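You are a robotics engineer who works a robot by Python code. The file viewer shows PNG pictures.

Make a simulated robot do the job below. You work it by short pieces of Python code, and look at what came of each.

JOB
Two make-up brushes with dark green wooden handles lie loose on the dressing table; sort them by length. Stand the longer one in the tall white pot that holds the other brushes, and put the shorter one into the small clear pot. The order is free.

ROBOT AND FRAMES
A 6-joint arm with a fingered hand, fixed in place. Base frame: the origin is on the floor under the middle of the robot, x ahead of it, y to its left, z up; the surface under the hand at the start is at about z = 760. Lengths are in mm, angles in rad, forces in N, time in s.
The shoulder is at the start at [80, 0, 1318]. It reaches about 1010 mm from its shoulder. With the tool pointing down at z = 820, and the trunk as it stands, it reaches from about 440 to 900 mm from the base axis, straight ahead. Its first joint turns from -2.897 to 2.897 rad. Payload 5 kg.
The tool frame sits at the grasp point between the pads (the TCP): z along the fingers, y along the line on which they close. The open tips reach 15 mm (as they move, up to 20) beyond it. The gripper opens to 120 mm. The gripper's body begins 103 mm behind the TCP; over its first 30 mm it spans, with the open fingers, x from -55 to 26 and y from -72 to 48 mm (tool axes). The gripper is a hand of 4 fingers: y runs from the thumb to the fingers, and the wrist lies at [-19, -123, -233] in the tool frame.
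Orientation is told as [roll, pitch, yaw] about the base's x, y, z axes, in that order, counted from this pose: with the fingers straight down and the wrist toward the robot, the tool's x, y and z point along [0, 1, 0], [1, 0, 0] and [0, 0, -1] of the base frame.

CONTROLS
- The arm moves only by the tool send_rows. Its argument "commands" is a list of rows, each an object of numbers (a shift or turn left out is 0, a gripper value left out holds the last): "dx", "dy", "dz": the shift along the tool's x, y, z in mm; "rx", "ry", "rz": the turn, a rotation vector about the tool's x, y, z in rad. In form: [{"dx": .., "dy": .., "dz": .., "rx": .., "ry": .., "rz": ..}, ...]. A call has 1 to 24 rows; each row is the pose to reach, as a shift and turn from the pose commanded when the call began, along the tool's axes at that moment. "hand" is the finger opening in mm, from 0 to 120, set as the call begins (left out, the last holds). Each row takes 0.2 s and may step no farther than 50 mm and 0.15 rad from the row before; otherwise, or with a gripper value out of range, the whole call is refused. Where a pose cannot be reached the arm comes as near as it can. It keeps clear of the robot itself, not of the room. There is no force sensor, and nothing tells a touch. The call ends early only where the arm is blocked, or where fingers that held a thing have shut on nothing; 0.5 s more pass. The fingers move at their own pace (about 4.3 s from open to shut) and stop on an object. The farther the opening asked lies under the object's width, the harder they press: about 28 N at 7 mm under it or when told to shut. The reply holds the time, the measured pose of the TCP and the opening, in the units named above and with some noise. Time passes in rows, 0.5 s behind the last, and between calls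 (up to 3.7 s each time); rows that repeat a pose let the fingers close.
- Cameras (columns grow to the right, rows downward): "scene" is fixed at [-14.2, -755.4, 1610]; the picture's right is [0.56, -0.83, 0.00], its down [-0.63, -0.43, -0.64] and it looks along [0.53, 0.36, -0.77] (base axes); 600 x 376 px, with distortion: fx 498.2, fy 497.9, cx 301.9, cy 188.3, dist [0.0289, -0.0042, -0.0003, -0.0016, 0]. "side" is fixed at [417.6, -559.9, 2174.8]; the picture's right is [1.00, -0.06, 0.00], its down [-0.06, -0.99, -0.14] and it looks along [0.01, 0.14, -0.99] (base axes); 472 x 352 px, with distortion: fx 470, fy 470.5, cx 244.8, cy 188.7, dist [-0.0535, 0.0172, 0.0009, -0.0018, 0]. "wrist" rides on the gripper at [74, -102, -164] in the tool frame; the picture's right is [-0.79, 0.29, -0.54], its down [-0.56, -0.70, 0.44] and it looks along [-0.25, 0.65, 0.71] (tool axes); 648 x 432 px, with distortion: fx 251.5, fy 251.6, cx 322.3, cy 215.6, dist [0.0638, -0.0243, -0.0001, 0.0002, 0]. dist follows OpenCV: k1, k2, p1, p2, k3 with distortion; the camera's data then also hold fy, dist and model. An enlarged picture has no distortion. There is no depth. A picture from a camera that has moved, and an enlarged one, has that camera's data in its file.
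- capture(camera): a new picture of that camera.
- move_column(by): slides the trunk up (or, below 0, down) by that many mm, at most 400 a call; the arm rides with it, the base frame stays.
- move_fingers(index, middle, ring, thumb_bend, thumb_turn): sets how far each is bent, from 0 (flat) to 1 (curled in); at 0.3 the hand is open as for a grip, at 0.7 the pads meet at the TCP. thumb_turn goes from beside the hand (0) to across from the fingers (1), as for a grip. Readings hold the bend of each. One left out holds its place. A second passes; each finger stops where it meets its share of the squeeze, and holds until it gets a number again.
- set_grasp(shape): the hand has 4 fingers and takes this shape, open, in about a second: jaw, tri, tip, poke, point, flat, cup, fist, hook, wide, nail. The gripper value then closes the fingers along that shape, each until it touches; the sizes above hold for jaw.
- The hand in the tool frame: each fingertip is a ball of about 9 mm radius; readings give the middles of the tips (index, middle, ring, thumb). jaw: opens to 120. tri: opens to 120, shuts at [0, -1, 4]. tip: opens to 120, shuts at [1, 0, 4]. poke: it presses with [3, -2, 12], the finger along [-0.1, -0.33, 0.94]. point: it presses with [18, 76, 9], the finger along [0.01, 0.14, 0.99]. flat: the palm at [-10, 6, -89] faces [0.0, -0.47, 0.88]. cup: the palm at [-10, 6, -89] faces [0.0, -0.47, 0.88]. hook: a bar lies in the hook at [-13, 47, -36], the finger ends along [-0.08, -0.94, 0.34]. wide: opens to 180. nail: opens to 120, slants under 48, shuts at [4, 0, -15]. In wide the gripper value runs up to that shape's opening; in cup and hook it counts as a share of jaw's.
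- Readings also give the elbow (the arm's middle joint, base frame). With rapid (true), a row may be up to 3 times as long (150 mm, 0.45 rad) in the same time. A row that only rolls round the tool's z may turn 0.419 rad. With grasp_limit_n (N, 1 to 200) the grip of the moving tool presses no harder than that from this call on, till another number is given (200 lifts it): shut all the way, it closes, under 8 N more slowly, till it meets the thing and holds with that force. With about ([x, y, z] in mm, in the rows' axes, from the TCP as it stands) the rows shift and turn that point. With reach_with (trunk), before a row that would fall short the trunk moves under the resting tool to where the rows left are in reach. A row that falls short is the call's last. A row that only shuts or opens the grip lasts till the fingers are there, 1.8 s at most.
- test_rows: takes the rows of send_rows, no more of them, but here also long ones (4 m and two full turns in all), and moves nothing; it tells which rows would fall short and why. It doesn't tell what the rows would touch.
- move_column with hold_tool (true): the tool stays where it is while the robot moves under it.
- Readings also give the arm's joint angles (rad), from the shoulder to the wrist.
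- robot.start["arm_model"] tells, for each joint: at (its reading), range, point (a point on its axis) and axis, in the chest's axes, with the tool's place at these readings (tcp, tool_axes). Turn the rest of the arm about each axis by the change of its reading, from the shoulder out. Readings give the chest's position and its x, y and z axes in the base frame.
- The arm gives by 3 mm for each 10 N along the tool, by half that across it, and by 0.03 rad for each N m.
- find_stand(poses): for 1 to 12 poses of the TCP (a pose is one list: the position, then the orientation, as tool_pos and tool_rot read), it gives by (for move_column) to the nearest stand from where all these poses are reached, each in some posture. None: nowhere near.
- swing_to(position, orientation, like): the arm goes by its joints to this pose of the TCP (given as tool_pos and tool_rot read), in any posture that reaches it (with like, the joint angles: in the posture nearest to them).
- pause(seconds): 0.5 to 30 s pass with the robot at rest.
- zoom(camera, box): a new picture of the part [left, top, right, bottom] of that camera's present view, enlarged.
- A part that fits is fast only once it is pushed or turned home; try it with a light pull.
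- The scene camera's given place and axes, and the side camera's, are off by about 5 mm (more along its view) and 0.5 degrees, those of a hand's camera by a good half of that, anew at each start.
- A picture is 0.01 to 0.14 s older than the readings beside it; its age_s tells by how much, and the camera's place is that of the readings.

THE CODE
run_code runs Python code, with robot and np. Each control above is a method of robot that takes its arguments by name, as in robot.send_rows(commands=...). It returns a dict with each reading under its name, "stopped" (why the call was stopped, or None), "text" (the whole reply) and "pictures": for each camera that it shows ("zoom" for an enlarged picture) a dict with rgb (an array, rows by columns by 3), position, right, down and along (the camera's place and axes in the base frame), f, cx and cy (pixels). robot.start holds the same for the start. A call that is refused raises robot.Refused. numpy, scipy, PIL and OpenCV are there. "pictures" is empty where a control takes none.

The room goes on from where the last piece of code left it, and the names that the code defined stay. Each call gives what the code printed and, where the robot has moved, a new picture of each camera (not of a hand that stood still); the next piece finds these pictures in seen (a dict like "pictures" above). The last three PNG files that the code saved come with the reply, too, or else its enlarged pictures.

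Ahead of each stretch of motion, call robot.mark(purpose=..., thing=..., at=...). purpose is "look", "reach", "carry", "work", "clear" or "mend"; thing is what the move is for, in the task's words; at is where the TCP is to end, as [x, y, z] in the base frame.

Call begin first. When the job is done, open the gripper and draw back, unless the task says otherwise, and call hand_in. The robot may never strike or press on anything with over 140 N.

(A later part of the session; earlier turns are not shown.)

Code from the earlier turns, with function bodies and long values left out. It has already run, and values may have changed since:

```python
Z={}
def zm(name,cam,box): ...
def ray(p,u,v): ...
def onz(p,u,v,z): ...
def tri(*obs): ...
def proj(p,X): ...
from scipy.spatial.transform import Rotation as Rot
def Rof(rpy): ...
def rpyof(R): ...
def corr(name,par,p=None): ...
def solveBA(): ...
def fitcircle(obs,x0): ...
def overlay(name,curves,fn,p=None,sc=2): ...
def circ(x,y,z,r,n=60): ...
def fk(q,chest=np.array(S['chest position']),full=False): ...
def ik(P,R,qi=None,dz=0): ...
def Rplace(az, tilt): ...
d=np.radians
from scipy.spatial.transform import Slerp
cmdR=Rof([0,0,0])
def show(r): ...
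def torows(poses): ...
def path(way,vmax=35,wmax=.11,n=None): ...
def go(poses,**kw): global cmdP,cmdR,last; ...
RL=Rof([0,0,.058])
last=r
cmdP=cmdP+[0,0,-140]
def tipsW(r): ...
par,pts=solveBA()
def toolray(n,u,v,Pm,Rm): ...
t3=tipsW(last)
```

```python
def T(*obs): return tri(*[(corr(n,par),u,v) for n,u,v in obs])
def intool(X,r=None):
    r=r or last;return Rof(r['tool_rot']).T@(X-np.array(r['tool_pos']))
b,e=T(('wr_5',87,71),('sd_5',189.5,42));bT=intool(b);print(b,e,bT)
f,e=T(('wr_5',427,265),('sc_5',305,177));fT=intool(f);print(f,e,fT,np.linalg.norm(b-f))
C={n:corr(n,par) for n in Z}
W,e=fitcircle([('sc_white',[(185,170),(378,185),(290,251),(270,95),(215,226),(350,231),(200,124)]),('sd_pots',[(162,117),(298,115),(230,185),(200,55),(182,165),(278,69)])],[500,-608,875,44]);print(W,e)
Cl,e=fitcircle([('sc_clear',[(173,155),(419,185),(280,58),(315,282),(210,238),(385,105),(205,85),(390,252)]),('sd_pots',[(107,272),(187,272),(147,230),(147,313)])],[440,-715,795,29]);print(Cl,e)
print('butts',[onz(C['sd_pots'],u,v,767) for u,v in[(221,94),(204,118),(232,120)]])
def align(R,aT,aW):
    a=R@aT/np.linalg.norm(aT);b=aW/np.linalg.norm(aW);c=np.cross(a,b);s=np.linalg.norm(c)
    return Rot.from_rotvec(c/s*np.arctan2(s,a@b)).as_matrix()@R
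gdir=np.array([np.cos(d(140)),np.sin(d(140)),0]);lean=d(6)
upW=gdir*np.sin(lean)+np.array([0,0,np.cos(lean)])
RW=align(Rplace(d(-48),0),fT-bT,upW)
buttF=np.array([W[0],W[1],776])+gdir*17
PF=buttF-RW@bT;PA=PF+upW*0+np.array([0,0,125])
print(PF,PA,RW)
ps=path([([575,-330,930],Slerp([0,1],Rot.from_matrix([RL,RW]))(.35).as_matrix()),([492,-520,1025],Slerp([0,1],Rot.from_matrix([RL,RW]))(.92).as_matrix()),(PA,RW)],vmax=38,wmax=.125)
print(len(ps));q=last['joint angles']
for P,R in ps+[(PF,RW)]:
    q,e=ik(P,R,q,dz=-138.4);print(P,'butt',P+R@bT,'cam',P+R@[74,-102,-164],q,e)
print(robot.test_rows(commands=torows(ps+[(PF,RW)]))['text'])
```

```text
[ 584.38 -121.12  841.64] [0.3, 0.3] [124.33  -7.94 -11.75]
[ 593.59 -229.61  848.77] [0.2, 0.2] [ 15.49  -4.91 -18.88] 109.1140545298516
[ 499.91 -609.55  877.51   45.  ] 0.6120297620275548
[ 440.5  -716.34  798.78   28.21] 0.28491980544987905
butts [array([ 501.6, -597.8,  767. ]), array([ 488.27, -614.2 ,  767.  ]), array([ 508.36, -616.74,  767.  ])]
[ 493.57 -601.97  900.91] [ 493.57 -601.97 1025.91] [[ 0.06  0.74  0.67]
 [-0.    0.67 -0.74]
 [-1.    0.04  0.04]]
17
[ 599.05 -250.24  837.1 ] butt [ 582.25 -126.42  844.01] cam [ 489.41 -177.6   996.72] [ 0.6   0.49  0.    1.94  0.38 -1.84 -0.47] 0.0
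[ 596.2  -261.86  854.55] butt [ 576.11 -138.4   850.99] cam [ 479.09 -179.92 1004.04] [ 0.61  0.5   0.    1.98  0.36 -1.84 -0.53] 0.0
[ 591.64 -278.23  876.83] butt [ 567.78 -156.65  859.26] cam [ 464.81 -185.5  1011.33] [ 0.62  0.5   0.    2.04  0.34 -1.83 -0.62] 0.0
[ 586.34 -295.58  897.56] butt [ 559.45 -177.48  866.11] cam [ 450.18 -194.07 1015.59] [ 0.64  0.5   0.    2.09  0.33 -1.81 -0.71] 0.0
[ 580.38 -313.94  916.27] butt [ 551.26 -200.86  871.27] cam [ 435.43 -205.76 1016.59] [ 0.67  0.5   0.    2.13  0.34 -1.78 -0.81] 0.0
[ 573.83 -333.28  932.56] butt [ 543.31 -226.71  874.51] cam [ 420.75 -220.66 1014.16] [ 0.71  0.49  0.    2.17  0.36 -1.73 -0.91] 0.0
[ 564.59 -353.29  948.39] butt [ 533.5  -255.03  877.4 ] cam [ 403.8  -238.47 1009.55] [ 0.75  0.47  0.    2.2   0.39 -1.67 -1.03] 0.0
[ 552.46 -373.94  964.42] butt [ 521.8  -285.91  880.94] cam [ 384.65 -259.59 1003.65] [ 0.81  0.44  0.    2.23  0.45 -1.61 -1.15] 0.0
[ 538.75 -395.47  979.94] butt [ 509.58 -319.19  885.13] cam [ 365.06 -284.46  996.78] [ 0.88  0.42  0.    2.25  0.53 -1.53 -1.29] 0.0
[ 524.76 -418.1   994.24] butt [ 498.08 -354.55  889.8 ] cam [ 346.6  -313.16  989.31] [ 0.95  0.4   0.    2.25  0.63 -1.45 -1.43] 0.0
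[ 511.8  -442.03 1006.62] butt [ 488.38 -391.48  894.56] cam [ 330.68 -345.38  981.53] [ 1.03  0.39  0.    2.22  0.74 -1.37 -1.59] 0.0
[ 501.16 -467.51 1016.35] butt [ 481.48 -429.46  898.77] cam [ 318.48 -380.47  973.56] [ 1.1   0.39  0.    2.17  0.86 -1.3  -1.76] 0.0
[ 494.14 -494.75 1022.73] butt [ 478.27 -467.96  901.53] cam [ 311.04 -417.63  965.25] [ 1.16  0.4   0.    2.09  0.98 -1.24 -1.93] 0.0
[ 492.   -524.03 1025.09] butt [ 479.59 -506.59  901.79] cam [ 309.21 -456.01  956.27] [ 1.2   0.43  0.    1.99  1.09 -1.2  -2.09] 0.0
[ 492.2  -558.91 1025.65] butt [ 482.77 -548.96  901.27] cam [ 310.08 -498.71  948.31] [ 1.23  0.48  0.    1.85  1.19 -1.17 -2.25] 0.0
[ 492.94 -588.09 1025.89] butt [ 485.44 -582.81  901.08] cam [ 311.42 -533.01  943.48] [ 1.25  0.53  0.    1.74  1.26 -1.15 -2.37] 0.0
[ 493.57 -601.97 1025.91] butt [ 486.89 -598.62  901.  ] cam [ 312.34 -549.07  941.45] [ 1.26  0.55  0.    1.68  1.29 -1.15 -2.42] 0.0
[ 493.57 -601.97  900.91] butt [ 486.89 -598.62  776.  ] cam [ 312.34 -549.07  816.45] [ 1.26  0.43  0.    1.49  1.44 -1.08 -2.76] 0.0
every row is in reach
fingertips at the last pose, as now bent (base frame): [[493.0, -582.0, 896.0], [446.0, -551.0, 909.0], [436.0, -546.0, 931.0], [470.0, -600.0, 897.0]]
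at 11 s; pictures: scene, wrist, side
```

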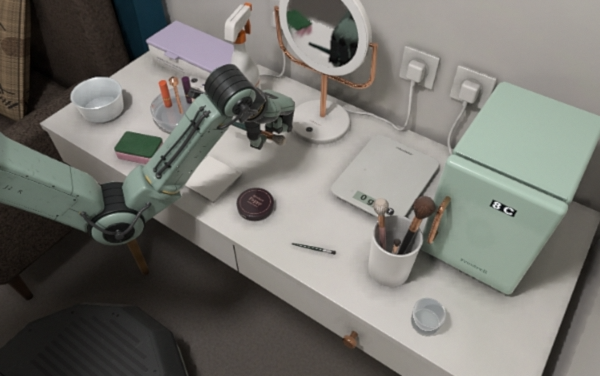

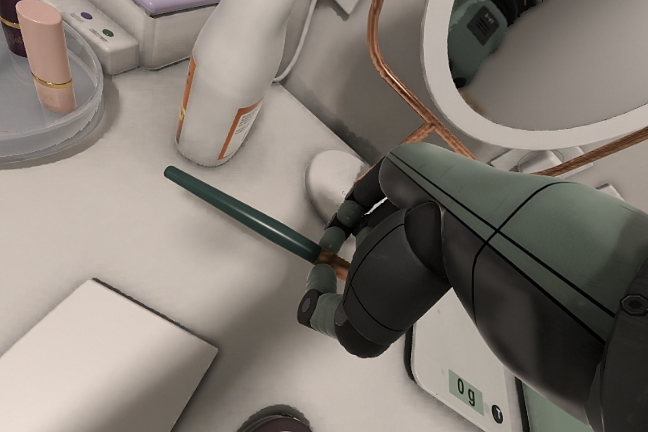

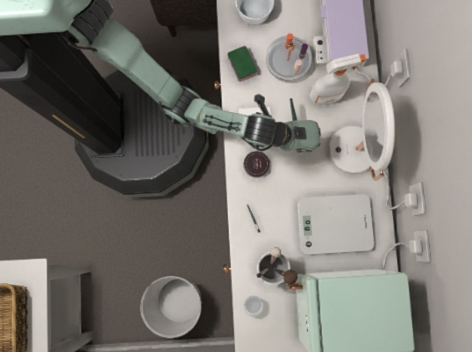

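```python
Pm=np.array(last['tool_pos']);Rm=Rof(last['tool_rot'])
for nm,u,v,x in[('DIP',461,186,15),('PIP',503,120,18),('IP',402,380,11.5)]:
    o,dd=toolray('wr_5',u,v,Pm,Rm);print(nm,o+dd*(x-o[0])/dd[0])
def seg(a,b,ra,rb,n=8): return np.c_[np.linspace(a,b,n),np.linspace(ra,rb,n)]
def handm(op=0):
    return np.vstack([seg([5,11.6+op,-14.8],[6,25+op,-27],9.5,10.5),seg([6,25+op,-27],[9,38+op,-48],10.5,11.5),seg([9,38+op,-48],[14,35,-90],11.5,14),
      seg([3,-17-op,-17],[2,-41-op,-22],10,12),seg([2,-41-op,-22],[3,-42-op,-55],12,13),seg([3,-42-op,-55],[5,-40,-105],14,21),
      seg([-13,10,-36],[-13,32,-44],11,11),seg([-36,5,-42],[-36,28,-46],11,11)])
def brushm(butt,head,rs,rh):
    butt=np.array(butt);head=np.array(head);a=(head-butt)/np.linalg.norm(head-butt)
    return np.vstack([seg(butt,head-a*50,3.5,rs,20),seg(head-a*50,head-a*rh*1.6,rs,rs),seg(head-a*rh*1.6,head,rs,rh)])
OB={'white':brushm([501.6,-597.8,767],pts['wh'],7,14),'small':brushm([488.3,-614.2,767],pts['sh'],4.7,6.3),'brown':brushm([508.4,-616.7,767],pts['bh'],9,19.5),
    'rim':np.c_[circ(W[0],W[1],W[2]-1.5,43.5,120),np.full(120,1.5)]}
def clr(A,B): return (np.linalg.norm(A[:,None,:3]-B[None,:,:3],axis=2)-A[:,None,3]-B[None,:,3]).min()
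def tw(A,P,R): return np.c_[P+A[:,:3]@R.T,A[:,3]]
def planW(ang,az,lean,rb,zb):
    g=np.array([np.cos(d(ang)),np.sin(d(ang)),0]);up=g*np.sin(d(lean))+[0,0,np.cos(d(lean))]
    R=align(Rplace(d(az),0),fT-bT,up);P=np.array([W[0],W[1],zb])+g*rb-R@bT
    return P,R,up
aT=(fT-bT)/np.linalg.norm(fT-bT);own=np.vstack([seg(bT,bT+aT*85,3.5,7.6,20),seg(bT+aT*85,bT+aT*140,7.6,7)])
out=[]
for ang in(140,144,148,152,156):
  for az in(-55,-48,-40,-33):
    for lean,rb in((6,19),(7,17)):
        P,R,up=planW(ang,az,lean,rb,774)
        hd={k:min(clr(tw(handm(),P+up*h,R),B) for h in range(0,70,5)) for k,B in OB.items()}
        ho={k:clr(tw(handm(6),P,R),B) for k,B in OB.items()}
        bo={k:clr(tw(own,P,R),B) for k,B in OB.items()}
        out.append((min(hd['white'],hd['small'],ho['white'],ho['small']),ang,az,lean,rb,np.array(list(hd.values())),np.array(list(ho.values())),np.array(list(bo.values())),ik(P,R,q,dz=-138.4)[0][6]))
for o in sorted(out,key=lambda o:-o[0])[:10]:print(o)
```

```text
DIP [ 15.    28.03 -21.07]
PIP [ 18.    43.74 -42.46]
IP [ 11.5  -41.66 -21.04]
(np.float64(-4.597260688588389), 144, -40, 7, 17, array([-3.6 , -4.6 , 43.36,  4.78]), array([-4.22, -4.58, 44.52,  5.45]), array([ 8.71,  8.04, 21.94,  5.46]), np.float64(-2.8614365036574663))
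(np.float64(-4.631564033026228), 156, -48, 7, 17, array([-3.33, -3.01, 39.58,  4.93]), array([-4.63, -3.23, 39.28,  5.47]), array([11.22,  5.26, 21.7 ,  5.47]), np.float64(-2.784984305858669))
(np.float64(-4.752062915228958), 156, -48, 6, 19, array([-3.86, -3.49, 39.48,  5.13]), array([-4.75, -3.37, 39.17,  5.84]), array([12.72,  6.51, 23.63,  5.19]), np.float64(-2.7591284950134507))
(np.float64(-5.12589728632427), 148, -40, 7, 17, array([-2.29, -5.13, 42.9 ,  4.89]), array([-2.95, -5.12, 43.86,  5.55]), array([ 9.56,  7.12, 21.89,  5.44]), np.float64(-2.8611296779053297))
(np.float64(-5.196338187896026), 144, -40, 6, 19, array([-4.12, -5.2 , 43.29,  5.08]), array([-4.27, -4.71, 44.44,  5.71]), array([10.14,  9.39, 23.88,  5.19]), np.float64(-2.8358920777941776))
(np.float64(-5.262273594854969), 152, -48, 7, 17, array([-4.71, -1.73, 40.17,  4.93]), array([-5.26, -2.2 , 40.07,  5.44]), array([10.4 ,  6.2 , 21.81,  5.45]), np.float64(-2.7878398183625284))
(np.float64(-5.379688274395226), 152, -48, 6, 19, array([-5.25, -2.26, 40.08,  5.15]), array([-5.38, -2.34, 39.97,  5.8 ]), array([11.87,  7.5 , 23.75,  5.17]), np.float64(-2.7610835300996626))
(np.float64(-5.564752242596072), 140, -40, 7, 17, array([-5.06, -4.3 , 43.75,  4.74]), array([-5.56, -4.31, 45.1 ,  5.4 ]), array([ 7.84,  8.94, 21.95,  5.45]), np.float64(-2.861119348233631))
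(np.float64(-5.609526067767527), 140, -40, 6, 19, array([-5.59, -4.88, 43.68,  5.06]), array([-5.61, -4.43, 45.02,  5.67]), array([ 9.25, 10.31, 23.9 ,  5.17]), np.float64(-2.8352348373855145))
(np.float64(-5.7215863896321695), 148, -40, 6, 19, array([-2.83, -5.72, 42.82,  5.17]), array([-3.01, -5.26, 43.77,  5.77]), array([11.01,  8.45, 23.83,  5.17]), np.float64(-2.836052589473495))
at 11 s; pictures: none, as the robot has not moved
```

```python
from scipy.optimize import minimize
def handm(op=0):
    return np.vstack([seg([5,11.6+op,-14.8],[6,27+op,-22],9.5,10),seg([6,27+op,-22],[9,43+op*.7,-43],10,11.5),seg([9,43+op*.7,-43],[14,35,-90],11.5,14),
      seg([3,-17-op,-17],[2,-41.5-op,-21],10,11.5),seg([2,-41.5-op,-21],[3,-42-op,-55],11.5,13),seg([3,-42-op,-55],[5,-40,-105],14,21),
      seg([-13,10,-40],[-13,32,-44],11,11),seg([-36,5,-46],[-36,28,-46],11,11)])
H0,H1=handm(0),handm(5)
def poseX(x,zb):
    bx,by,ux,uy,az=x;up=np.array([ux/100,uy/100,1.]);up/=np.linalg.norm(up)
    R=align(Rplace(d(az),0),aT,up);return np.array([W[0]+bx,W[1]+by,zb])-R@bT,R,up
def cl_all(x,zb,opened=True):
    P,R,up=poseX(x,zb)
    h=np.array([min(clr(tw(H0,P,R),B),clr(tw(H1 if opened else H0,P,R),B)) for B in OB.values()]);b=np.array([clr(tw(own,P,R),B) for B in OB.values()])
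    return h,b
sol={}
for zb in(772,780,790,800,810,820):
    def cost(x):
        h,b=cl_all(x,zb);v=np.r_[h,b+1.5];return np.log(np.exp(-2*v).sum())/2
    s=minimize(cost,[-3,2,-22,17,-42],method='Powell');sol[zb]=s.x
    P,R,up=poseX(s.x,zb);print(zb,s.x,'lean',np.degrees(np.arccos(up[2])).round(1),*cl_all(s.x,zb),P,[ (ik(P,R,q,dz=dz)[0][6].round(2),ik(P,R,q,dz=dz)[1]) for dz in(-138,-240,-320)],'cam',P+R@[74,-102,-164])
```

```text
code20:18: RuntimeWarning: divide by zero encountered in log
  h,b=cl_all(x,zb);v=np.r_[h,b+1.5];return np.log(np.exp(-2*v).sum())/2
scipy/optimize/_optimize.py:2539: RuntimeWarning: invalid value encountered in scalar subtract
  tmp1 = (x - w) * (fx - fv)
scipy/optimize/_optimize.py:2540: RuntimeWarning: invalid value encountered in scalar subtract
  tmp2 = (x - v) * (fx - fw)
scipy/optimize/_optimize.py:3572: RuntimeWarning: invalid value encountered in scalar subtract
  if (fx2 - fval) > delta:
772 [-1175.49     2.     -22.      17.     -42.  ] lean 15.5 [1160.31 1121.12 1180.82 1124.48] [1170.15 1132.45 1177.02 1131.77] [-684.52 -596.74  896.35] [(np.float64(-3.0), 361.8), (np.float64(-3.0), 340.4), (np.float64(-3.0), 329.3)] cam [-857.87 -573.86  785.89]
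scipy/optimize/_optimize.py:3049: RuntimeWarning: invalid value encountered in scalar divide
  w = xb - ((xb - xc) * tmp2 - (xb - xa) * tmp1) / denom
780 [-863.45    2.    -22.     17.    -42.  ] lean 15.5 [848.18 809.7  872.51 813.02] [858.1  822.79 865.08 820.57] [-372.48 -596.74  904.35] [(np.float64(-3.0), 172.4), (np.float64(-3.0), 148.6), (np.float64(-2.9), 136.4)] cam [-545.84 -573.86  793.89]
790 [-2256.17     2.     -22.      17.     -42.  ] lean 15.5 [2240.45 2200.41 2258.96 2204.77] [2248.46 2207.07 2257.79 2209.35] [-1765.2   -596.74   914.35] [(np.float64(-3.0), 1162.7), (np.float64(-3.0), 1152.2), (np.float64(-3.0), 1146.8)] cam [-1938.55  -573.86   803.89]
800 [-3027.39     2.     -22.      17.     -42.  ] lean 15.5 [3011.59 2971.32 3029.39 2975.92] [3018.11 2976.82 3029.07 2979.87] [-2536.42  -596.74   924.35] [(np.float64(-3.0), 1840.2), (np.float64(-3.0), 1832.4), (np.float64(-3.0), 1828.5)] cam [-2709.77  -573.86   813.89]
810 [-1355.9     2.    -22.     17.    -42. ] lean 15.5 [1340.1  1300.73 1364.1  1305.62] [1349.29 1307.69 1358.1  1309.08] [-864.93 -596.74  934.35] [(np.float64(-3.0), 475.7), (np.float64(-3.0), 460.1), (np.float64(-3.0), 452.5)] cam [-1038.28  -573.86   823.89]
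820 [-5119.69     2.     -22.      17.     -42.  ] lean 15.5 [5103.88 5063.33 5120.61 5068.13] [5108.78 5067.61 5121.45 5071.51] [-4628.72  -596.74   944.35] [(np.float64(-2.98), 3832.7), (np.float64(-2.98), 3828.5), (np.float64(-2.99), 3826.7)] cam [-4802.07  -573.86   833.89]
at 11 s; pictures: none, as the robot has not moved
```

```python
from scipy.special import logsumexp
for zb in(772,780,790,800,810,820):
    def cost(x):
        h,b=cl_all(x,zb);v=np.r_[h,b+1.5];return logsumexp(-2*v)/2
    k=27/(877.5-zb)*100;x0=np.array([-3,2,-.8*k,.6*k,-42])
    s=minimize(cost,x0,method='L-BFGS-B',bounds=[(a-12,a+12) for a in x0]);sol[zb]=s.x
    P,R,up=poseX(s.x,zb);print(zb,s.x,'lean',np.degrees(np.arccos(up[2])).round(1),*cl_all(s.x,zb),P,[ (float(ik(P,R,q,dz=dz)[0][6].round(2)),ik(P,R,q,dz=dz)[1]) for dz in(-138,-240,-320)],'cam',P+R@[74,-102,-164])
```

```text
772 [-15.    14.   -32.47  27.36 -38.51] lean 23.0 [28.12 31.54 78.4  12.62] [ 9.69 12.09 25.   10.96] [ 465.19 -572.2   893.35] [(-3.0, 42.1), (-2.98, 0.0), (-2.78, 0.0)] cam [ 300.6  -571.61  768.11]
780 [-15.    14.   -34.15  28.62 -30.  ] lean 24.0 [32.39 27.84 81.55 16.66] [ 9.65 12.36 26.19  9.5 ] [ 464.62 -568.2   900.41] [(-3.0, 49.7), (-3.0, 4.4), (-2.84, 0.0)] cam [ 299.02 -596.71  779.83]
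790 [  0.38  -4.06 -33.2   22.44 -40.64] lean 21.8 [ 4.23  4.25 54.53 14.56] [12.14  7.25  5.17  2.39] [ 479.11 -596.48  912.13] [(-3.0, 31.9), (-2.93, 0.0), (-2.72, 0.0)] cam [ 316.72 -584.81  784.58]
800 [  0.67  -7.91 -36.14  28.85 -38.32] lean 24.8 [ 5.53  5.55 58.39 21.34] [16.25  7.57  5.18  3.57] [ 477.07 -592.65  920.38] [(-3.0, 43.7), (-3.0, 0.2), (-2.8, 0.0)] cam [ 316.34 -594.7   790.24]
810 [  1.82 -10.   -41.07  33.88 -37.29] lean 28.0 [ 6.84  6.89 61.4  28.44] [18.48  8.89  5.55  4.84] [ 473.78 -589.49  928.21] [(-3.0, 54.3), (-3.0, 11.0), (-2.87, 0.0)] cam [ 317.64 -600.13  793.  ]
820 [  3.65  -1.37 -46.37  25.83 -37.9 ] lean 28.0 [ 9.19  9.11 63.06 40.43] [13.65 14.5   8.    7.14] [ 469.44 -590.07  938.58] [(-3.0, 43.8), (-3.0, 0.9), (-2.81, 0.0)] cam [ 320.22 -592.6   795.39]
at 11 s; pictures: none, as the robot has not moved
```

```python
def cl_path(x,zb):
    P,R,up=poseX(x,zb);A=tw(H0,P,R);A=np.vstack([A+[0,0,h,0] for h in range(0,48,6)]+[tw(H1,P,R)])
    h=np.array([clr(A,B) for B in OB.values()]);b=np.array([clr(tw(own,P,R),B) for B in OB.values()])
    X=np.array([x[0],x[1],zb])+up*(W[2]-zb)/up[2];b[3]=42-np.hypot(X[0],X[1])-7.6/up[2]
    return h,b
for zb in(775,782,790,797):
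    def cost(x):
        h,b=cl_path(x,zb);v=np.r_[h,b+.5];return logsumexp(-2*v)/2
    k=33/(877.5-zb)*100;x0=np.array([0,-2,-.8*k,.6*k,-42])
    s=minimize(cost,x0,method='L-BFGS-B',bounds=[(a-12,a+12) for a in x0]);sol[zb]=s.x
    P,R,up=poseX(s.x,zb);print(zb,s.x,'lean',np.degrees(np.arccos(up[2])).round(1),*cl_path(s.x,zb),P,[ (float(ik(P,R,q,dz=dz)[0][6].round(2)),ik(P,R,q,dz=dz)[1]) for dz in(-240,-260,-280)],'cam',P+R@[74,-102,-164])
```

```text
775 [ -7.22   4.11 -25.51   9.66 -44.03] lean 15.3 [-1.26 -1.31 47.13  3.41] [ 5.63  3.87 13.33 -2.07] [ 479.12 -604.13  899.39] [(-2.73, 0.0), (-2.67, 0.0), (-2.62, 0.0)] cam [ 310.7  -568.77  784.67]
782 [ -3.47  -3.9  -29.53  19.71 -40.37] lean 19.5 [-0.29 -0.33 50.17  7.97] [11.74  3.08  7.45 -1.08] [ 479.21 -599.19  905.12] [(-2.89, 0.0), (-2.84, 0.0), (-2.79, 0.0)] cam [ 312.68 -585.35  783.25]
790 [  0.98  -5.7  -36.47  20.53 -43.37] lean 22.7 [ 1.3   1.3  50.77 14.06] [13.82  5.61  4.12  0.49] [ 475.6  -601.3   911.76] [(-2.92, 0.0), (-2.87, 0.0), (-2.82, 0.0)] cam [ 318.82 -579.53  778.64]
797 [  7.48   0.54 -44.8   15.54 -45.48] lean 25.4 [ 2.98  3.   52.21 17.46] [ 8.67 11.45  4.02  2.17] [ 472.87 -601.85  917.07] [(-2.91, 0.0), (-2.86, 0.0), (-2.8, 0.0)] cam [ 327.22 -569.51  773.83]
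at 11 s; pictures: none, as the robot has not moved
```

```python
OB['white']=brushm([501.6,-597.8,767],pts['wh'],6,14);OB['small']=brushm([488.3,-614.2,767],pts['sh'],4.2,6.3)
def cl_fin(x,zb,H=None):
    P,R,up=poseX(x,zb);A=np.vstack([tw(H0,P,R),tw(H1,P,R)])
    h=np.array([clr(A,B) for B in OB.values()]);b=np.array([clr(tw(own,P,R),B) for B in OB.values()])
    X=np.array([x[0],x[1],zb])+up*(W[2]-zb)/up[2];b[3]=42.3-np.hypot(X[0],X[1])-7.4/up[2]
    return h,b
for zb in(775,780,785,790,797):
    def cost(x):
        h,b=cl_fin(x,zb);v=np.r_[h,b+1];return logsumexp(-2*v)/2
    k=33/(877.5-zb)*100;x0=np.array([0,-2,-.8*k,.6*k,-42])
    s=minimize(cost,x0,method='L-BFGS-B',bounds=[(a-12,a+12) for a in x0]);sol[zb]=s.x
    P,R,up=poseX(s.x,zb);print(zb,s.x,'lean',np.degrees(np.arccos(up[2])).round(1),*cl_fin(s.x,zb),P,[ (float(ik(P,R,q,dz=dz)[0][6].round(2)),ik(P,R,q,dz=dz)[1]) for dz in(-220,-240,-260)])
xh=[0,-2,-37,22,-44]
PA,RA,upA=poseX(xh,900);print(PA,cl_path(xh,800))
sl=Slerp([0,1],Rot.from_matrix([RL,RA]))
ps=path([([560,-335,930],sl(.35).as_matrix()),(PA+[-35,50,3],sl(.92).as_matrix()),(PA,RA)],vmax=38,wmax=.125)
print(len(ps));q=last['joint angles']
for P,R in ps:
    q,e=ik(P,R,q,dz=-138.4);print(P,'butt',P+R@bT,'cam',P+R@[74,-102,-164],q,e,round(min(clr(tw(own,P,R),B) for B in OB.values()),1))
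print(robot.test_rows(commands=torows(ps))['text'])
```

```text
775 [ -3.25   0.59 -25.12  16.73 -40.65] lean 16.8 [ 1.92  1.89 48.47  2.87] [6.38 4.26 8.1  0.57] [ 484.29 -598.13  899.05] [(-2.88, 0.0), (-2.83, 0.0), (-2.78, 0.0)]
780 [  1.57  -3.4  -30.84  20.72 -41.23] lean 20.4 [ 2.71  2.66 49.67  5.52] [9.8  7.17 2.79 1.32] [ 482.7  -597.84  902.79] [(-2.97, 0.0), (-2.91, 0.0), (-2.86, 0.0)]
785 [  1.45  -3.84 -31.99  21.16 -41.61] lean 21.0 [ 3.46  3.38 51.15 10.05] [11.14  7.56  3.69  2.13] [ 481.27 -597.95  907.54] [(-2.97, 0.0), (-2.91, 0.0), (-2.86, 0.0)]
790 [  0.54 -11.26 -32.03  29.93 -40.73] lean 23.7 [ 4.3   4.29 53.02 11.01] [17.34  5.45  4.38  2.94] [ 481.06 -595.29  910.96] [(-3.0, 7.4), (-3.0, 0.0), (-2.94, 0.0)]
797 [  1.57 -14.   -34.82  35.23 -38.24] lean 26.4 [ 5.34  5.35 56.82 15.22] [19.09  6.38  4.81  3.93] [ 479.97 -591.83  916.12] [(-3.0, 18.3), (-3.0, 10.0), (-3.0, 1.9)]
[ 474.02 -596.16 1021.46] (array([ 2.59,  6.29, 54.9 , 23.87]), array([12.41,  9.57,  7.76,  1.34]))
19
[ 598.53 -249.51  835.76] butt [ 582.13 -125.65  842.85] cam [ 488.76 -176.77  995.25] [ 0.6   0.49  0.    1.94  0.38 -1.84 -0.47] 0.0 300.8
[ 594.6  -259.53  850.46] butt [ 575.8  -135.85  847.46] cam [ 477.16 -177.24  999.5 ] [ 0.61  0.48  0.    1.99  0.36 -1.83 -0.52] 0.0 288.6
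[ 588.66 -273.66  869.42] butt [ 567.32 -151.46  852.92] cam [ 461.42 -180.15 1003.  ] [ 0.62  0.47  0.    2.06  0.34 -1.81 -0.6 ] 0.0 272.6
[ 581.99 -288.65  887.39] butt [ 558.87 -169.36  857.49] cam [ 445.57 -185.8  1003.96] [ 0.64  0.46  0.    2.12  0.33 -1.78 -0.68] 0.0 256.8
[ 574.63 -304.51  904.1 ] butt [ 550.55 -189.49  861.1 ] cam [ 429.78 -194.32 1002.35] [ 0.67  0.44  0.    2.17  0.34 -1.73 -0.77] 0.0 241.2
[ 566.68 -321.21  919.28] butt [ 542.44 -211.78  863.63] cam [ 414.24 -205.79  998.13] [ 0.7   0.42  0.    2.22  0.35 -1.68 -0.86] 0.0 225.7
[ 558.09 -338.76  932.7 ] butt [ 534.51 -236.15  865.05] cam [ 399.03 -220.28  991.35] [ 0.75  0.39  0.    2.25  0.39 -1.61 -0.96] 0.0 210.2
[ 546.72 -357.21  945.95] butt [ 524.65 -262.74  866.91] cam [ 382.  -237.9  983.5] [ 0.8   0.36  0.    2.28  0.44 -1.53 -1.07] 0.0 194.5
[ 532.37 -376.59  959.48] butt [ 512.68 -291.5   869.86] cam [ 363.09 -258.82  975.28] [ 0.87  0.33  0.    2.3   0.51 -1.45 -1.19] 0.0 179.3
[ 516.13 -396.87  972.84] butt [ 499.66 -322.24  873.75] cam [ 343.54 -283.06  966.77] [ 0.94  0.3   0.    2.3   0.62 -1.37 -1.33] 0.0 165.6
[ 499.08 -418.04  985.58] butt [ 486.61 -354.7   878.37] cam [ 324.54 -310.55  958.03] [ 1.03  0.28  0.    2.29  0.74 -1.29 -1.48] 0.0 153.6
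[ 482.3  -440.06  997.24] butt [ 474.5  -388.56  883.46] cam [ 307.19 -341.07  949.13] [ 1.11  0.27  0.    2.25  0.88 -1.22 -1.66] 0.0 137.9
[ 466.86 -462.92 1007.39] butt [ 464.27 -423.52  888.64] cam [ 292.53 -374.32  940.06] [ 1.19  0.27  0.    2.2   1.03 -1.17 -1.84] 0.0 118.7
[ 453.86 -486.6  1015.56] butt [ 456.84 -459.23  893.49] cam [ 281.53 -409.89  930.75] [ 1.25  0.28  0.    2.12  1.19 -1.13 -2.04] 0.0 96.1
[ 444.36 -511.07 1021.32] butt [ 453.13 -495.38  897.48] cam [ 275.1  -447.32  921.02] [ 1.3   0.31  0.    2.01  1.35 -1.11 -2.24] 0.0 71.4
[ 439.46 -536.31 1024.21] butt [ 454.02 -531.69  900.01] cam [ 274.1  -486.11  910.57] [ 1.33  0.35  0.    1.89  1.49 -1.11 -2.45] 0.0 47.7
[ 445.74 -563.17 1024.07] butt [ 465.88 -568.67  900.69] cam [ 284.84 -526.48  899.41] [ 1.33  0.4   0.    1.74  1.62 -1.11 -2.66] 0.0 21.5
[ 464.62 -585.55 1022.56] butt [ 488.7  -597.87  900.38] cam [ 307.23 -558.6   891.12] [ 1.31  0.46  0.    1.59  1.7  -1.11 -2.83] 0.0 18.5
[ 474.02 -596.16 1021.46] butt [ 499.91 -611.55  900.  ] cam [ 318.35 -573.77  887.15] [ 1.3   0.5   0.    1.52  1.74 -1.11 -2.91] 0.0 22.9
every row is in reach
fingertips at the last pose, as now bent (base frame): [[474.0, -577.0, 1013.0], [423.0, -549.0, 1009.0], [408.0, -543.0, 1027.0], [453.0, -597.0, 1011.0]]
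at 11 s; pictures: scene, wrist, side
```

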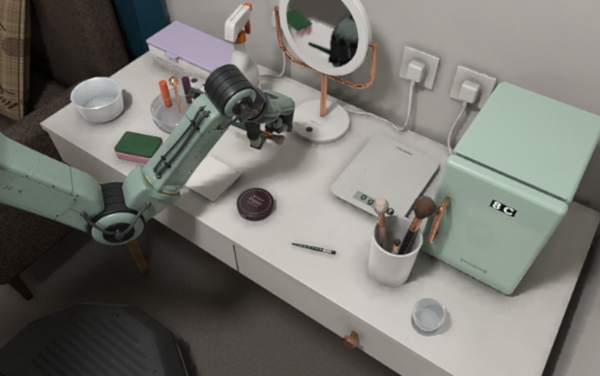

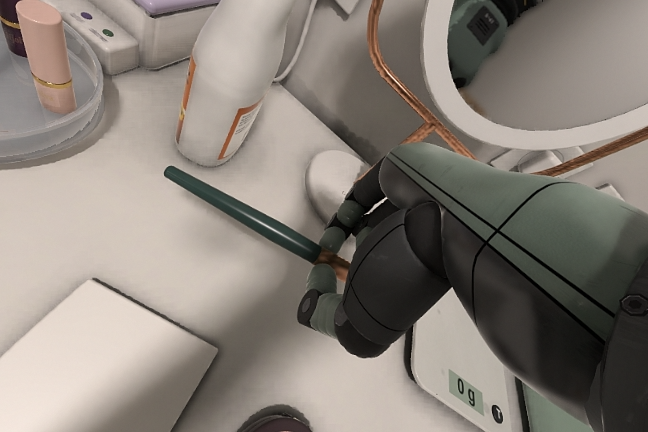

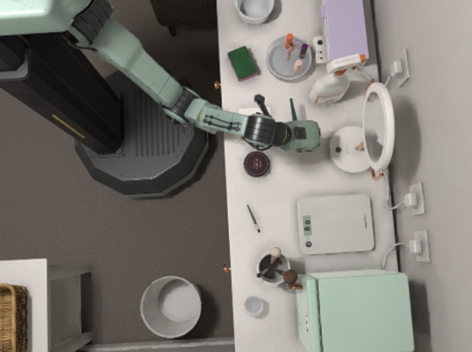

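```python
robot.mark(purpose='carry',thing='longer make-up brush',at=[481,-598,907])
go(ps)
zm('wr_6','wrist',[40,90,360,330]);zm('sc_6','scene',[320,110,460,290]);zm('sd_6','side',[225,225,315,300])
```

```text
{'stopped': None, 'time': 14.8, 'tool_pos': [473.3, -595.8, 1022.4], 'tool_rot': [-1.903, -0.113, 0.843], 'finger_gap': 8.5, 'bend': [0.75, 1.0, 1.0, 0.48, 1.0], 'fingertips': [[5.6, 10.8, -14.9], [-11.1, -2.2, -68.9], [-33.0, -4.9, -78.2], [2.6, -16.9, -15.7]], 'joint angles': [1.3, 0.496, 0.0, 1.522, 1.744, -1.119, -2.908], 'chest position': [0.1, 0.0, 1178.2]}
cmd [ 474.02 -596.16 1021.46] [-1.904, -0.113, 0.839]
wr_6 (436, 648, 3) {'position': array([ 317.4, -573.3,  888.4]), 'right': array([-0.43,  0.68,  0.6 ]), 'down': array([-0.34, -0.73,  0.59]), 'along': array([0.84, 0.05, 0.54]), 'f': 463.9, 'cx': 539.3, 'cy': 228.0, 'age_s': 0.015}
sc_6 (377, 600, 3) {'position': array([ -14.2, -755.4, 1610. ]), 'right': array([ 0.56, -0.83,  0.  ]), 'down': array([-0.63, -0.43, -0.64]), 'along': array([ 0.53,  0.36, -0.77]), 'f': 1042.6, 'cx': 115.7, 'cy': 163.8, 'age_s': 0.119}
sd_6 (351, 472, 3) {'position': array([ 417.6, -559.9, 2174.8]), 'right': array([ 1.  , -0.06,  0.  ]), 'down': array([-0.06, -0.99, -0.14]), 'along': array([ 0.01,  0.14, -0.99]), 'f': 2188.6, 'cx': 117.6, 'cy': -169.0, 'age_s': 0.061}
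at 15 s; pictures: scene, wrist, side, wr_6.png, sc_6.png, sd_6.png
```

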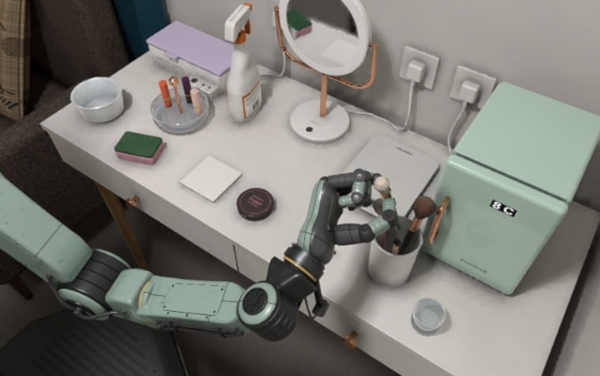

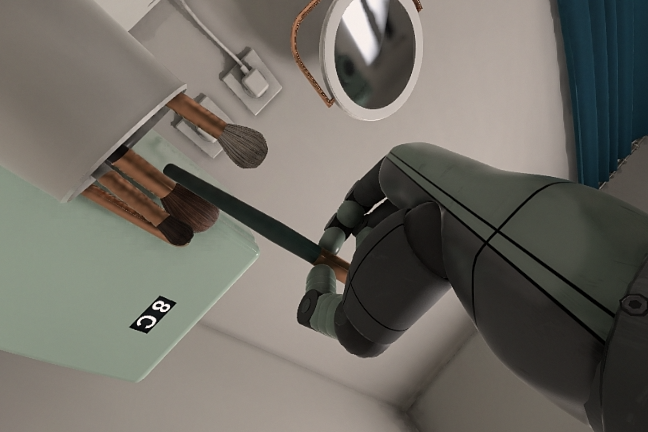

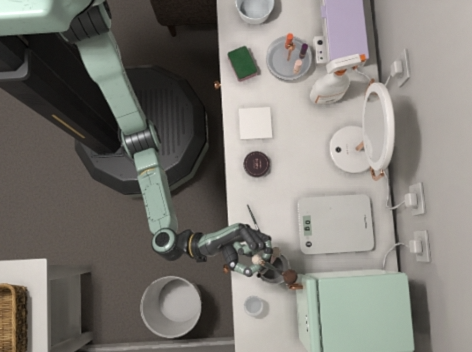

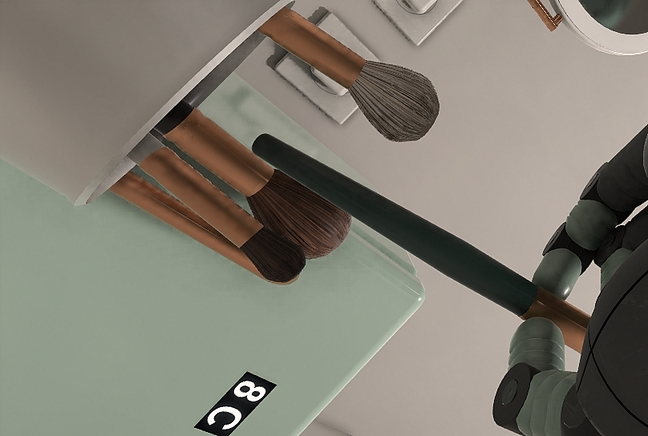

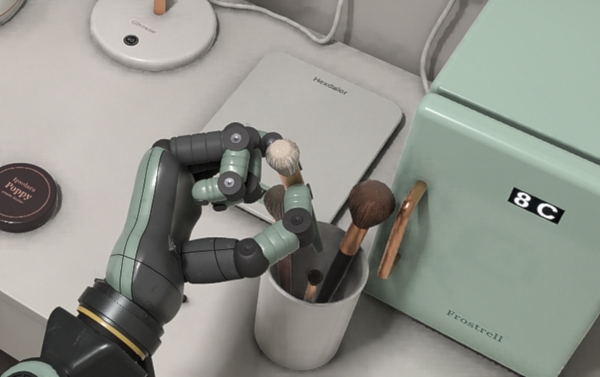

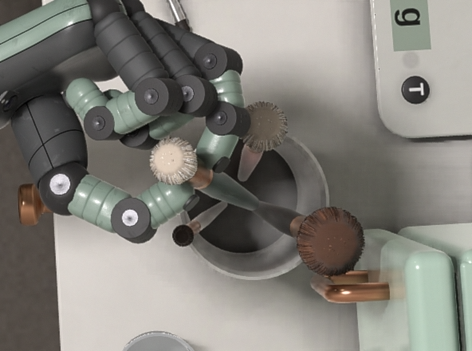

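```python
zm('sc_6b','scene',[355,165,440,255])
print('white head',T(('wr_6',401,103),('sd_6',264,125)),T(('wr_6',401,103),('sd_6',264,125),('sc_white',219,60)))
print('small head',T(('wr_6',284,263),('sd_6',183,236)),T(('wr_6',284,263),('sd_6',183,236),('sc_white',280,196)))
print('brown head',T(('wr_6',307,215),('sd_6',331,241),('sc_white',383,62)))
b,e=T(('wr_6',254,143),('sd_6',258,206),('sc_6',318,249));print('butt',b,e,intool(b))
f,e=T(('wr_6',531,302),('sd_6',207,178));print('fer',f,e,intool(f))
h,e=T(('sc_6',283,155),('sd_6',173,160));print('head',h,e,intool(h))
h,e=T(('sc_6',297,220),('sd_6',130,217));print('IP top',h,e,intool(h))
Pm=np.array(last['tool_pos']);Rm=Rof(last['tool_rot'])
for nm,u,v,x in[('DIP',223,117,-3),('PIP',218,61,-2),('IP',130,217,-8),('MCP',60,184,-10)]:
    o,dd=toolray('sd_6',u,v,Pm,Rm);print(nm,o+dd*(x-o[0])/dd[0])
overlay('wr_6',[circ(*W)],'o1.png',p=corr('wr_6',par),sc=1)
```

```text
sc_6b (377, 600, 3) {'position': array([ -14.2, -755.4, 1610. ]), 'right': array([ 0.56, -0.83,  0.  ]), 'down': array([-0.63, -0.43, -0.64]), 'along': array([ 0.53,  0.36, -0.77]), 'f': 2083.3, 'cx': -99.8, 'cy': 97.5, 'age_s': 0.119}
white head (array([ 506.46, -566.12,  925.14]), [0.4, 0.4]) (array([ 506.32, -566.19,  924.99]), [0.3, 0.5, 0.2])
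small head (array([ 457.09, -625.  ,  922.81]), [0.1, 0.1]) (array([ 456.73, -624.73,  922.6 ]), [0.1, 0.5, 0.5])
brown head (array([ 539.11, -631.39,  936.05]), [0.6, 0.4, 0.3])
butt [ 500.35 -610.66  898.48] [0.8, 1.9, 2.2] [126.94  -7.12 -11.98]
fer [ 469.01 -590.51 1008.33] [1.0, 1.0] [ 11.14  -0.5  -10.95]
head [ 450.57 -580.78 1047.84] [0.2, 0.2] [-33.11  -1.02 -17.1 ]
IP top [ 427.24 -609.21 1017.82] [0.1, 0.1] [ -8.34 -40.91 -24.07]
DIP [ -3.    29.85 -19.83]
PIP [ -2.    50.64 -41.26]
IP [ -8.   -40.92 -24.27]
MCP [-10.   -52.17 -65.05]
at 15 s; pictures: sc_6b.png, o1.png
```

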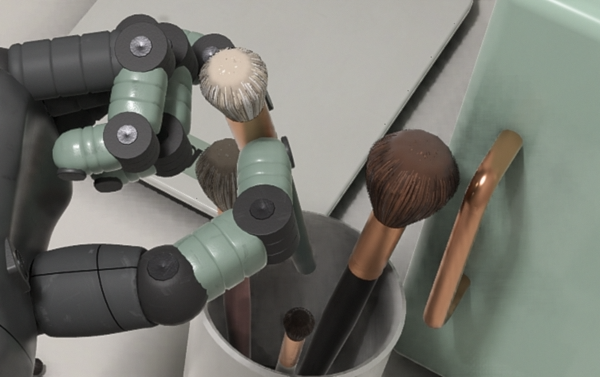

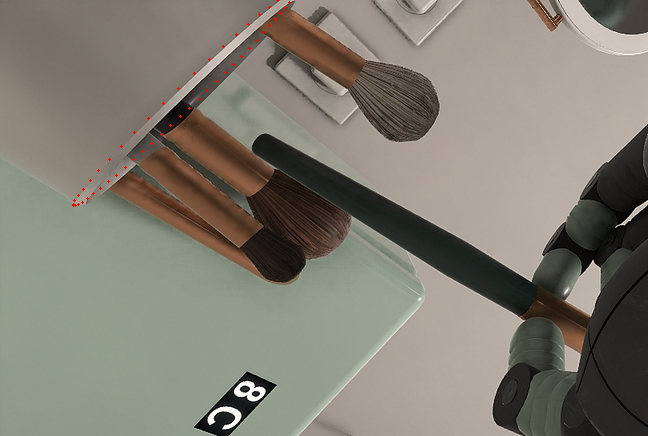

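```python
b,e=T(('wr_6',254,143),('sc_6b',307,269));print(b,e,intool(b))
bT=(intool(b)+np.array([124.3,-7.5,-11.8]))/2;hT=np.array([-33,-1.5,-17.]);aT=(hT-bT)/np.linalg.norm(hT-bT)
own=np.vstack([seg(bT,bT+aT*85,3.5,7.6,20),seg(bT+aT*85,bT+aT*140,7.6,7)])
OB['white']=brushm([501.9,-597.8,767],[506.3,-566.2,925],6,14);OB['small']=brushm([488.3,-614.2,767],[456.8,-624.8,922.6],4.4,6.5)
def handm(op=0):
    return np.vstack([seg([5.6,10.8+op,-14.9],[6,29+op,-20.5],9.5,10),seg([6,29+op,-20.5],[9,47+op*.7,-42],10,11.5),seg([9,47+op*.7,-42],[14,35,-90],11.5,14),
      seg([2.6,-17-op,-15.7],[2,-41-op,-23],10,11.5),seg([2,-41-op,-23],[3,-50-op,-62],11.5,13),seg([3,-50-op,-62],[5,-35,-105],14,21),
      seg([-13,10,-40],[-13,32,-44],11,11),seg([-36,5,-46],[-36,28,-46],11,11)])
H0,H1=handm(0),handm(6)
for zb in(775,780,785,790):
    def cost(x):
        h,b=cl_fin(x,zb);v=np.r_[h,b+1];return logsumexp(-2*v)/2+.01*(x[0]**2+x[1]**2)
    k=33/(877.5-zb)*100;x0=np.array([0,-2,-.8*k,.6*k,-42])
    s=minimize(cost,x0,method='L-BFGS-B',bounds=[(a-12,a+12) for a in x0]);sol[zb]=s.x
    P,R,up=poseX(s.x,zb);print(zb,s.x,'lean',np.degrees(np.arccos(up[2])).round(1),*cl_fin(s.x,zb),P,Rot.from_matrix(cmdR.T@R).as_rotvec(),[ (float(ik(P,R,q,dz=dz)[0][6].round(2)),ik(P,R,q,dz=dz)[1]) for dz in(-220,-240,-260)])
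def rep(P,R,H=None):
    H=H0 if H is None else H
    return np.array([clr(tw(H,P,R),B) for B in OB.values()]),np.array([clr(tw(own,P,R),B) for B in OB.values()]),P+R@bT
for dn in(60,70,80,90,100,110):print(dn,*rep(Pm-[0,0,dn],Rm))
```

```text
[ 498.13 -610.63  898.93] [0.1, 0.1] [125.82  -8.51 -13.36]
775 [ -2.79   1.97 -22.78  16.47 -39.84] lean 15.7 [ 3.64  3.68 50.74  3.53] [5.07 5.36 8.52 2.38] [ 483.47 -595.43  899.61] [-0.07  0.09 -0.04] [(-2.91, 0.0), (-2.86, 0.0), (-2.81, 0.0)]
780 [  0.71  -0.45 -26.46  19.9  -39.48] lean 18.3 [ 4.4   4.42 52.44  6.77] [7.28 8.33 5.12 3.06] [ 482.88 -593.82  903.63] [-0.08  0.05 -0.04] [(-2.97, 0.0), (-2.92, 0.0), (-2.87, 0.0)]
785 [  1.03  -1.55 -27.23  22.14 -39.15] lean 19.3 [ 5.14  5.17 54.22 10.85] [8.86 9.11 5.18 3.77] [ 482.48 -592.27  908.15] [-0.09  0.03 -0.05] [(-2.99, 0.0), (-2.94, 0.0), (-2.89, 0.0)]
790 [  1.2   -2.18 -28.72  23.56 -37.59] lean 20.4 [ 5.57  5.61 56.78 15.  ] [10.16  9.94  5.3   4.19] [ 481.25 -590.95  912.62] [-0.12  0.01 -0.05] [(-3.0, 2.2), (-2.96, 0.0), (-2.91, 0.0)]
60 [14.52 20.03 57.42 63.09] [18.84 17.23 15.11 19.89] [ 498.76 -610.66  839.95]
70 [ 8.1  13.49 55.99 54.01] [17.09 15.29 13.76 15.9 ] [ 498.76 -610.66  829.95]
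80 [ 3.61  9.03 55.73 44.43] [15.38 13.39 12.14 11.9 ] [ 498.76 -610.66  819.95]
90 [ 2.36  7.77 56.63 34.86] [13.58 11.52 10.75  7.91] [ 498.76 -610.66  809.95]
100 [ 4.76  9.89 58.17 25.31] [11.83  9.57  9.19  3.95] [ 498.76 -610.66  799.95]
110 [ 8.55 11.09 58.49 15.8 ] [10.15  7.76  7.75  0.82] [ 498.76 -610.66  789.95]
at 15 s; pictures: none, as the robot has not moved
```

```python
print(*rep(Pm+[-1.2,-2,-88],Rm),*rep(Pm+[-1.2,-2,-100],Rm))
go([(cmdP+[-1.2,-2,0],cmdR)])
r=robot.move_column(by=-100);show(r);last=r;cmdP=cmdP+[0,0,-100]
zm('wr_7','wrist',[170,130,420,360]);zm('sc_7','scene',[335,170,445,275]);zm('sd_7','side',[225,225,315,300])
print(*rep(np.array(r['tool_pos']),Rof(r['tool_rot'])))
```

```text
[ 3.23  6.8  56.09 37.08] [16.1   9.75 11.26  8.42] [ 497.56 -612.66  811.95] [ 5.6   8.84 57.89 25.61] [14.    7.45  9.39  3.8 ] [ 497.56 -612.66  799.95]
{'stopped': None, 'time': 15.2, 'tool_pos': [471.4, -598.1, 1019.3], 'tool_rot': [-1.903, -0.113, 0.84], 'finger_gap': 8.5, 'bend': [0.75, 1.0, 1.0, 0.48, 1.0], 'fingertips': [[5.6, 10.8, -14.9], [-11.1, -2.2, -68.9], [-33.0, -4.9, -78.2], [2.6, -16.9, -15.7]], 'joint angles': [1.302, 0.499, 0.0, 1.517, 1.742, -1.121, -2.906], 'chest position': [0.1, -0.1, 1178.2]}
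cmd [ 472.82 -598.16 1021.46] [-1.904, -0.113, 0.839]
{'stopped': None, 'time': 17.0, 'tool_pos': [471.4, -598.0, 920.9], 'tool_rot': [-1.901, -0.113, 0.84], 'finger_gap': 8.5, 'bend': [0.75, 1.0, 1.0, 0.48, 1.0], 'fingertips': [[5.6, 10.8, -14.9], [-11.1, -2.2, -68.9], [-33.0, -4.9, -78.2], [2.6, -16.9, -15.7]], 'joint angles': [1.304, 0.497, 0.0, 1.518, 1.742, -1.121, -2.906], 'chest position': [-0.7, 0.3, 1079.1]}
wr_7 (436, 648, 3) {'position': array([ 316.3, -575.7,  788.1]), 'right': array([-0.42,  0.68,  0.6 ]), 'down': array([-0.34, -0.73,  0.59]), 'along': array([0.84, 0.05, 0.54]), 'f': 484.1, 'cx': 374.6, 'cy': 163.4, 'age_s': 0.019}
sc_7 (377, 600, 3) {'position': array([ -14.2, -755.4, 1610. ]), 'right': array([ 0.56, -0.83,  0.  ]), 'down': array([-0.63, -0.43, -0.64]), 'along': array([ 0.53,  0.36, -0.77]), 'f': 1786.8, 'cx': -15.8, 'cy': 65.6, 'age_s': 0.056}
sd_7 (351, 472, 3) {'position': array([ 417.6, -559.9, 2174.8]), 'right': array([ 1.  , -0.06,  0.  ]), 'down': array([-0.06, -0.99, -0.14]), 'along': array([ 0.01,  0.14, -0.99]), 'f': 2188.6, 'cx': 117.6, 'cy': -169.0, 'age_s': 0.065}
[ 6.67  9.52 58.53 24.43] [14.09  6.42 10.15  2.84] [ 496.64 -612.77  798.4 ]
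at 17 s; pictures: scene, wrist, side, wr_7.png, sc_7.png, sd_7.png
```

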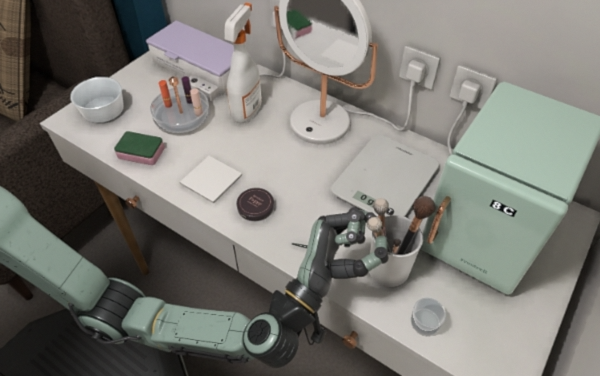

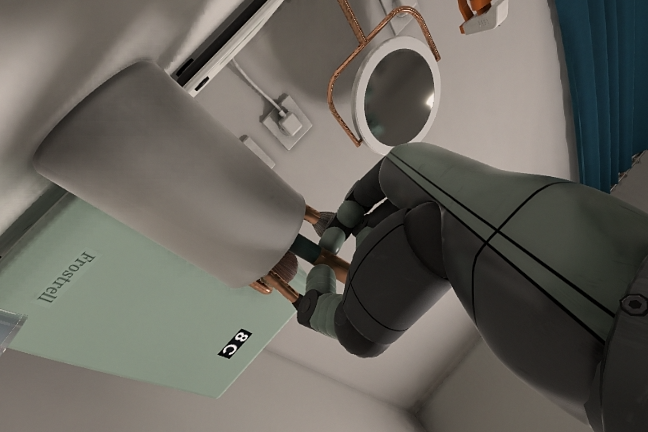

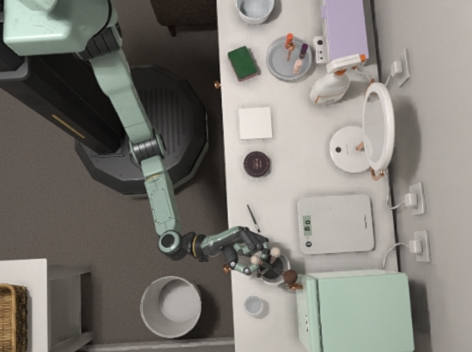

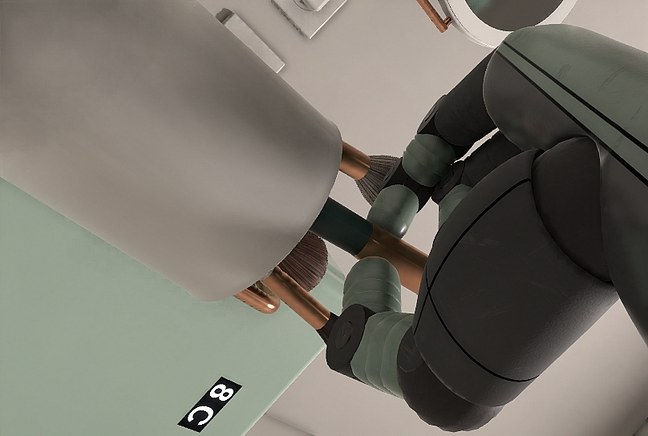

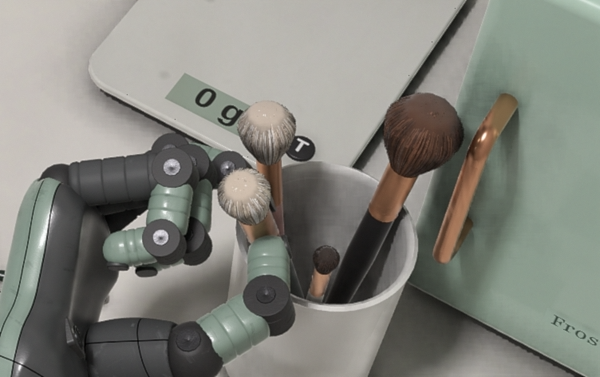

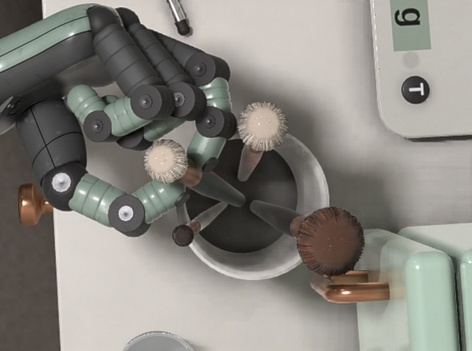

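```python
PF,RF,upF=poseX([-2.5,1.2,-23.2,16.5,-40.5],775.5)
ps=path([(PF,RF)],vmax=10)
for P,R in ps:print(*rep(P,R))
go(ps)
print(*rep(np.array(last['tool_pos']),Rof(last['tool_rot'])),*rep(np.array(last['tool_pos']),Rof(last['tool_rot']),H1))
zm('wr_8','wrist',[230,170,400,340]);zm('sc_8','scene',[335,180,445,285]);zm('sd_8','side',[235,235,305,295])
```

```text
[ 5.2   8.57 56.92 22.19] [13.25  7.56  8.28  4.28] [ 498.26 -612.6   796.41]
[ 5.48  7.67 55.83 17.33] [11.26  7.18  8.22  3.49] [ 498.07 -611.44  790.82]
[ 6.15  6.36 53.   10.89] [8.64 6.45 7.97 2.97] [ 497.77 -609.94  783.46]
[ 5.23  5.29 51.17  6.08] [6.89 5.84 8.08 3.27] [ 497.53 -608.85  778.02]
[ 4.66  4.92 50.26  3.83] [5.76 5.29 7.89 2.87] [ 497.41 -608.35  775.5 ]
{'stopped': None, 'time': 18.2, 'tool_pos': [482.9, -597.0, 900.8], 'tool_rot': [-1.824, -0.065, 0.888], 'finger_gap': 8.5, 'bend': [0.75, 1.0, 1.0, 0.48, 1.0], 'fingertips': [[5.6, 10.8, -14.9], [-11.1, -2.2, -68.9], [-33.0, -4.9, -78.2], [2.6, -16.9, -15.7]], 'joint angles': [1.306, 0.527, 0.0, 1.478, 1.672, -1.203, -2.864], 'chest position': [-0.5, 0.1, 1079.0]}
cmd [ 483.17 -596.35  900.06] [-1.82, -0.062, 0.884]
[ 4.73  4.43 50.13  4.46] [6.43 5.52 7.33 3.36] [ 497.81 -609.02  776.32] [ 3.22  2.96 50.94  4.9 ] [6.43 5.52 7.33 3.36] [ 497.81 -609.02  776.32]
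wr_8 (436, 648, 3) {'position': array([ 313.7, -580.5,  783.6]), 'right': array([-0.4 ,  0.65,  0.65]), 'down': array([-0.24, -0.76,  0.61]), 'along': array([0.88, 0.09, 0.46]), 'f': 652.6, 'cx': 342.5, 'cy': 118.0, 'age_s': 0.022}
sc_8 (377, 600, 3) {'position': array([ -14.2, -755.4, 1610. ]), 'right': array([ 0.56, -0.83,  0.  ]), 'down': array([-0.63, -0.43, -0.64]), 'along': array([ 0.53,  0.36, -0.77]), 'f': 1786.8, 'cx': -15.8, 'cy': 29.7, 'age_s': 0.092}
sd_8 (351, 472, 3) {'position': array([ 417.6, -559.9, 2174.8]), 'right': array([ 1.  , -0.06,  0.  ]), 'down': array([-0.06, -0.99, -0.14]), 'along': array([ 0.01,  0.14, -0.99]), 'f': 2732.6, 'cx': 88.5, 'cy': -268.9, 'age_s': 0.101}
at 18 s; pictures: scene, wrist, side, wr_8.png, sc_8.png, sd_8.png
```

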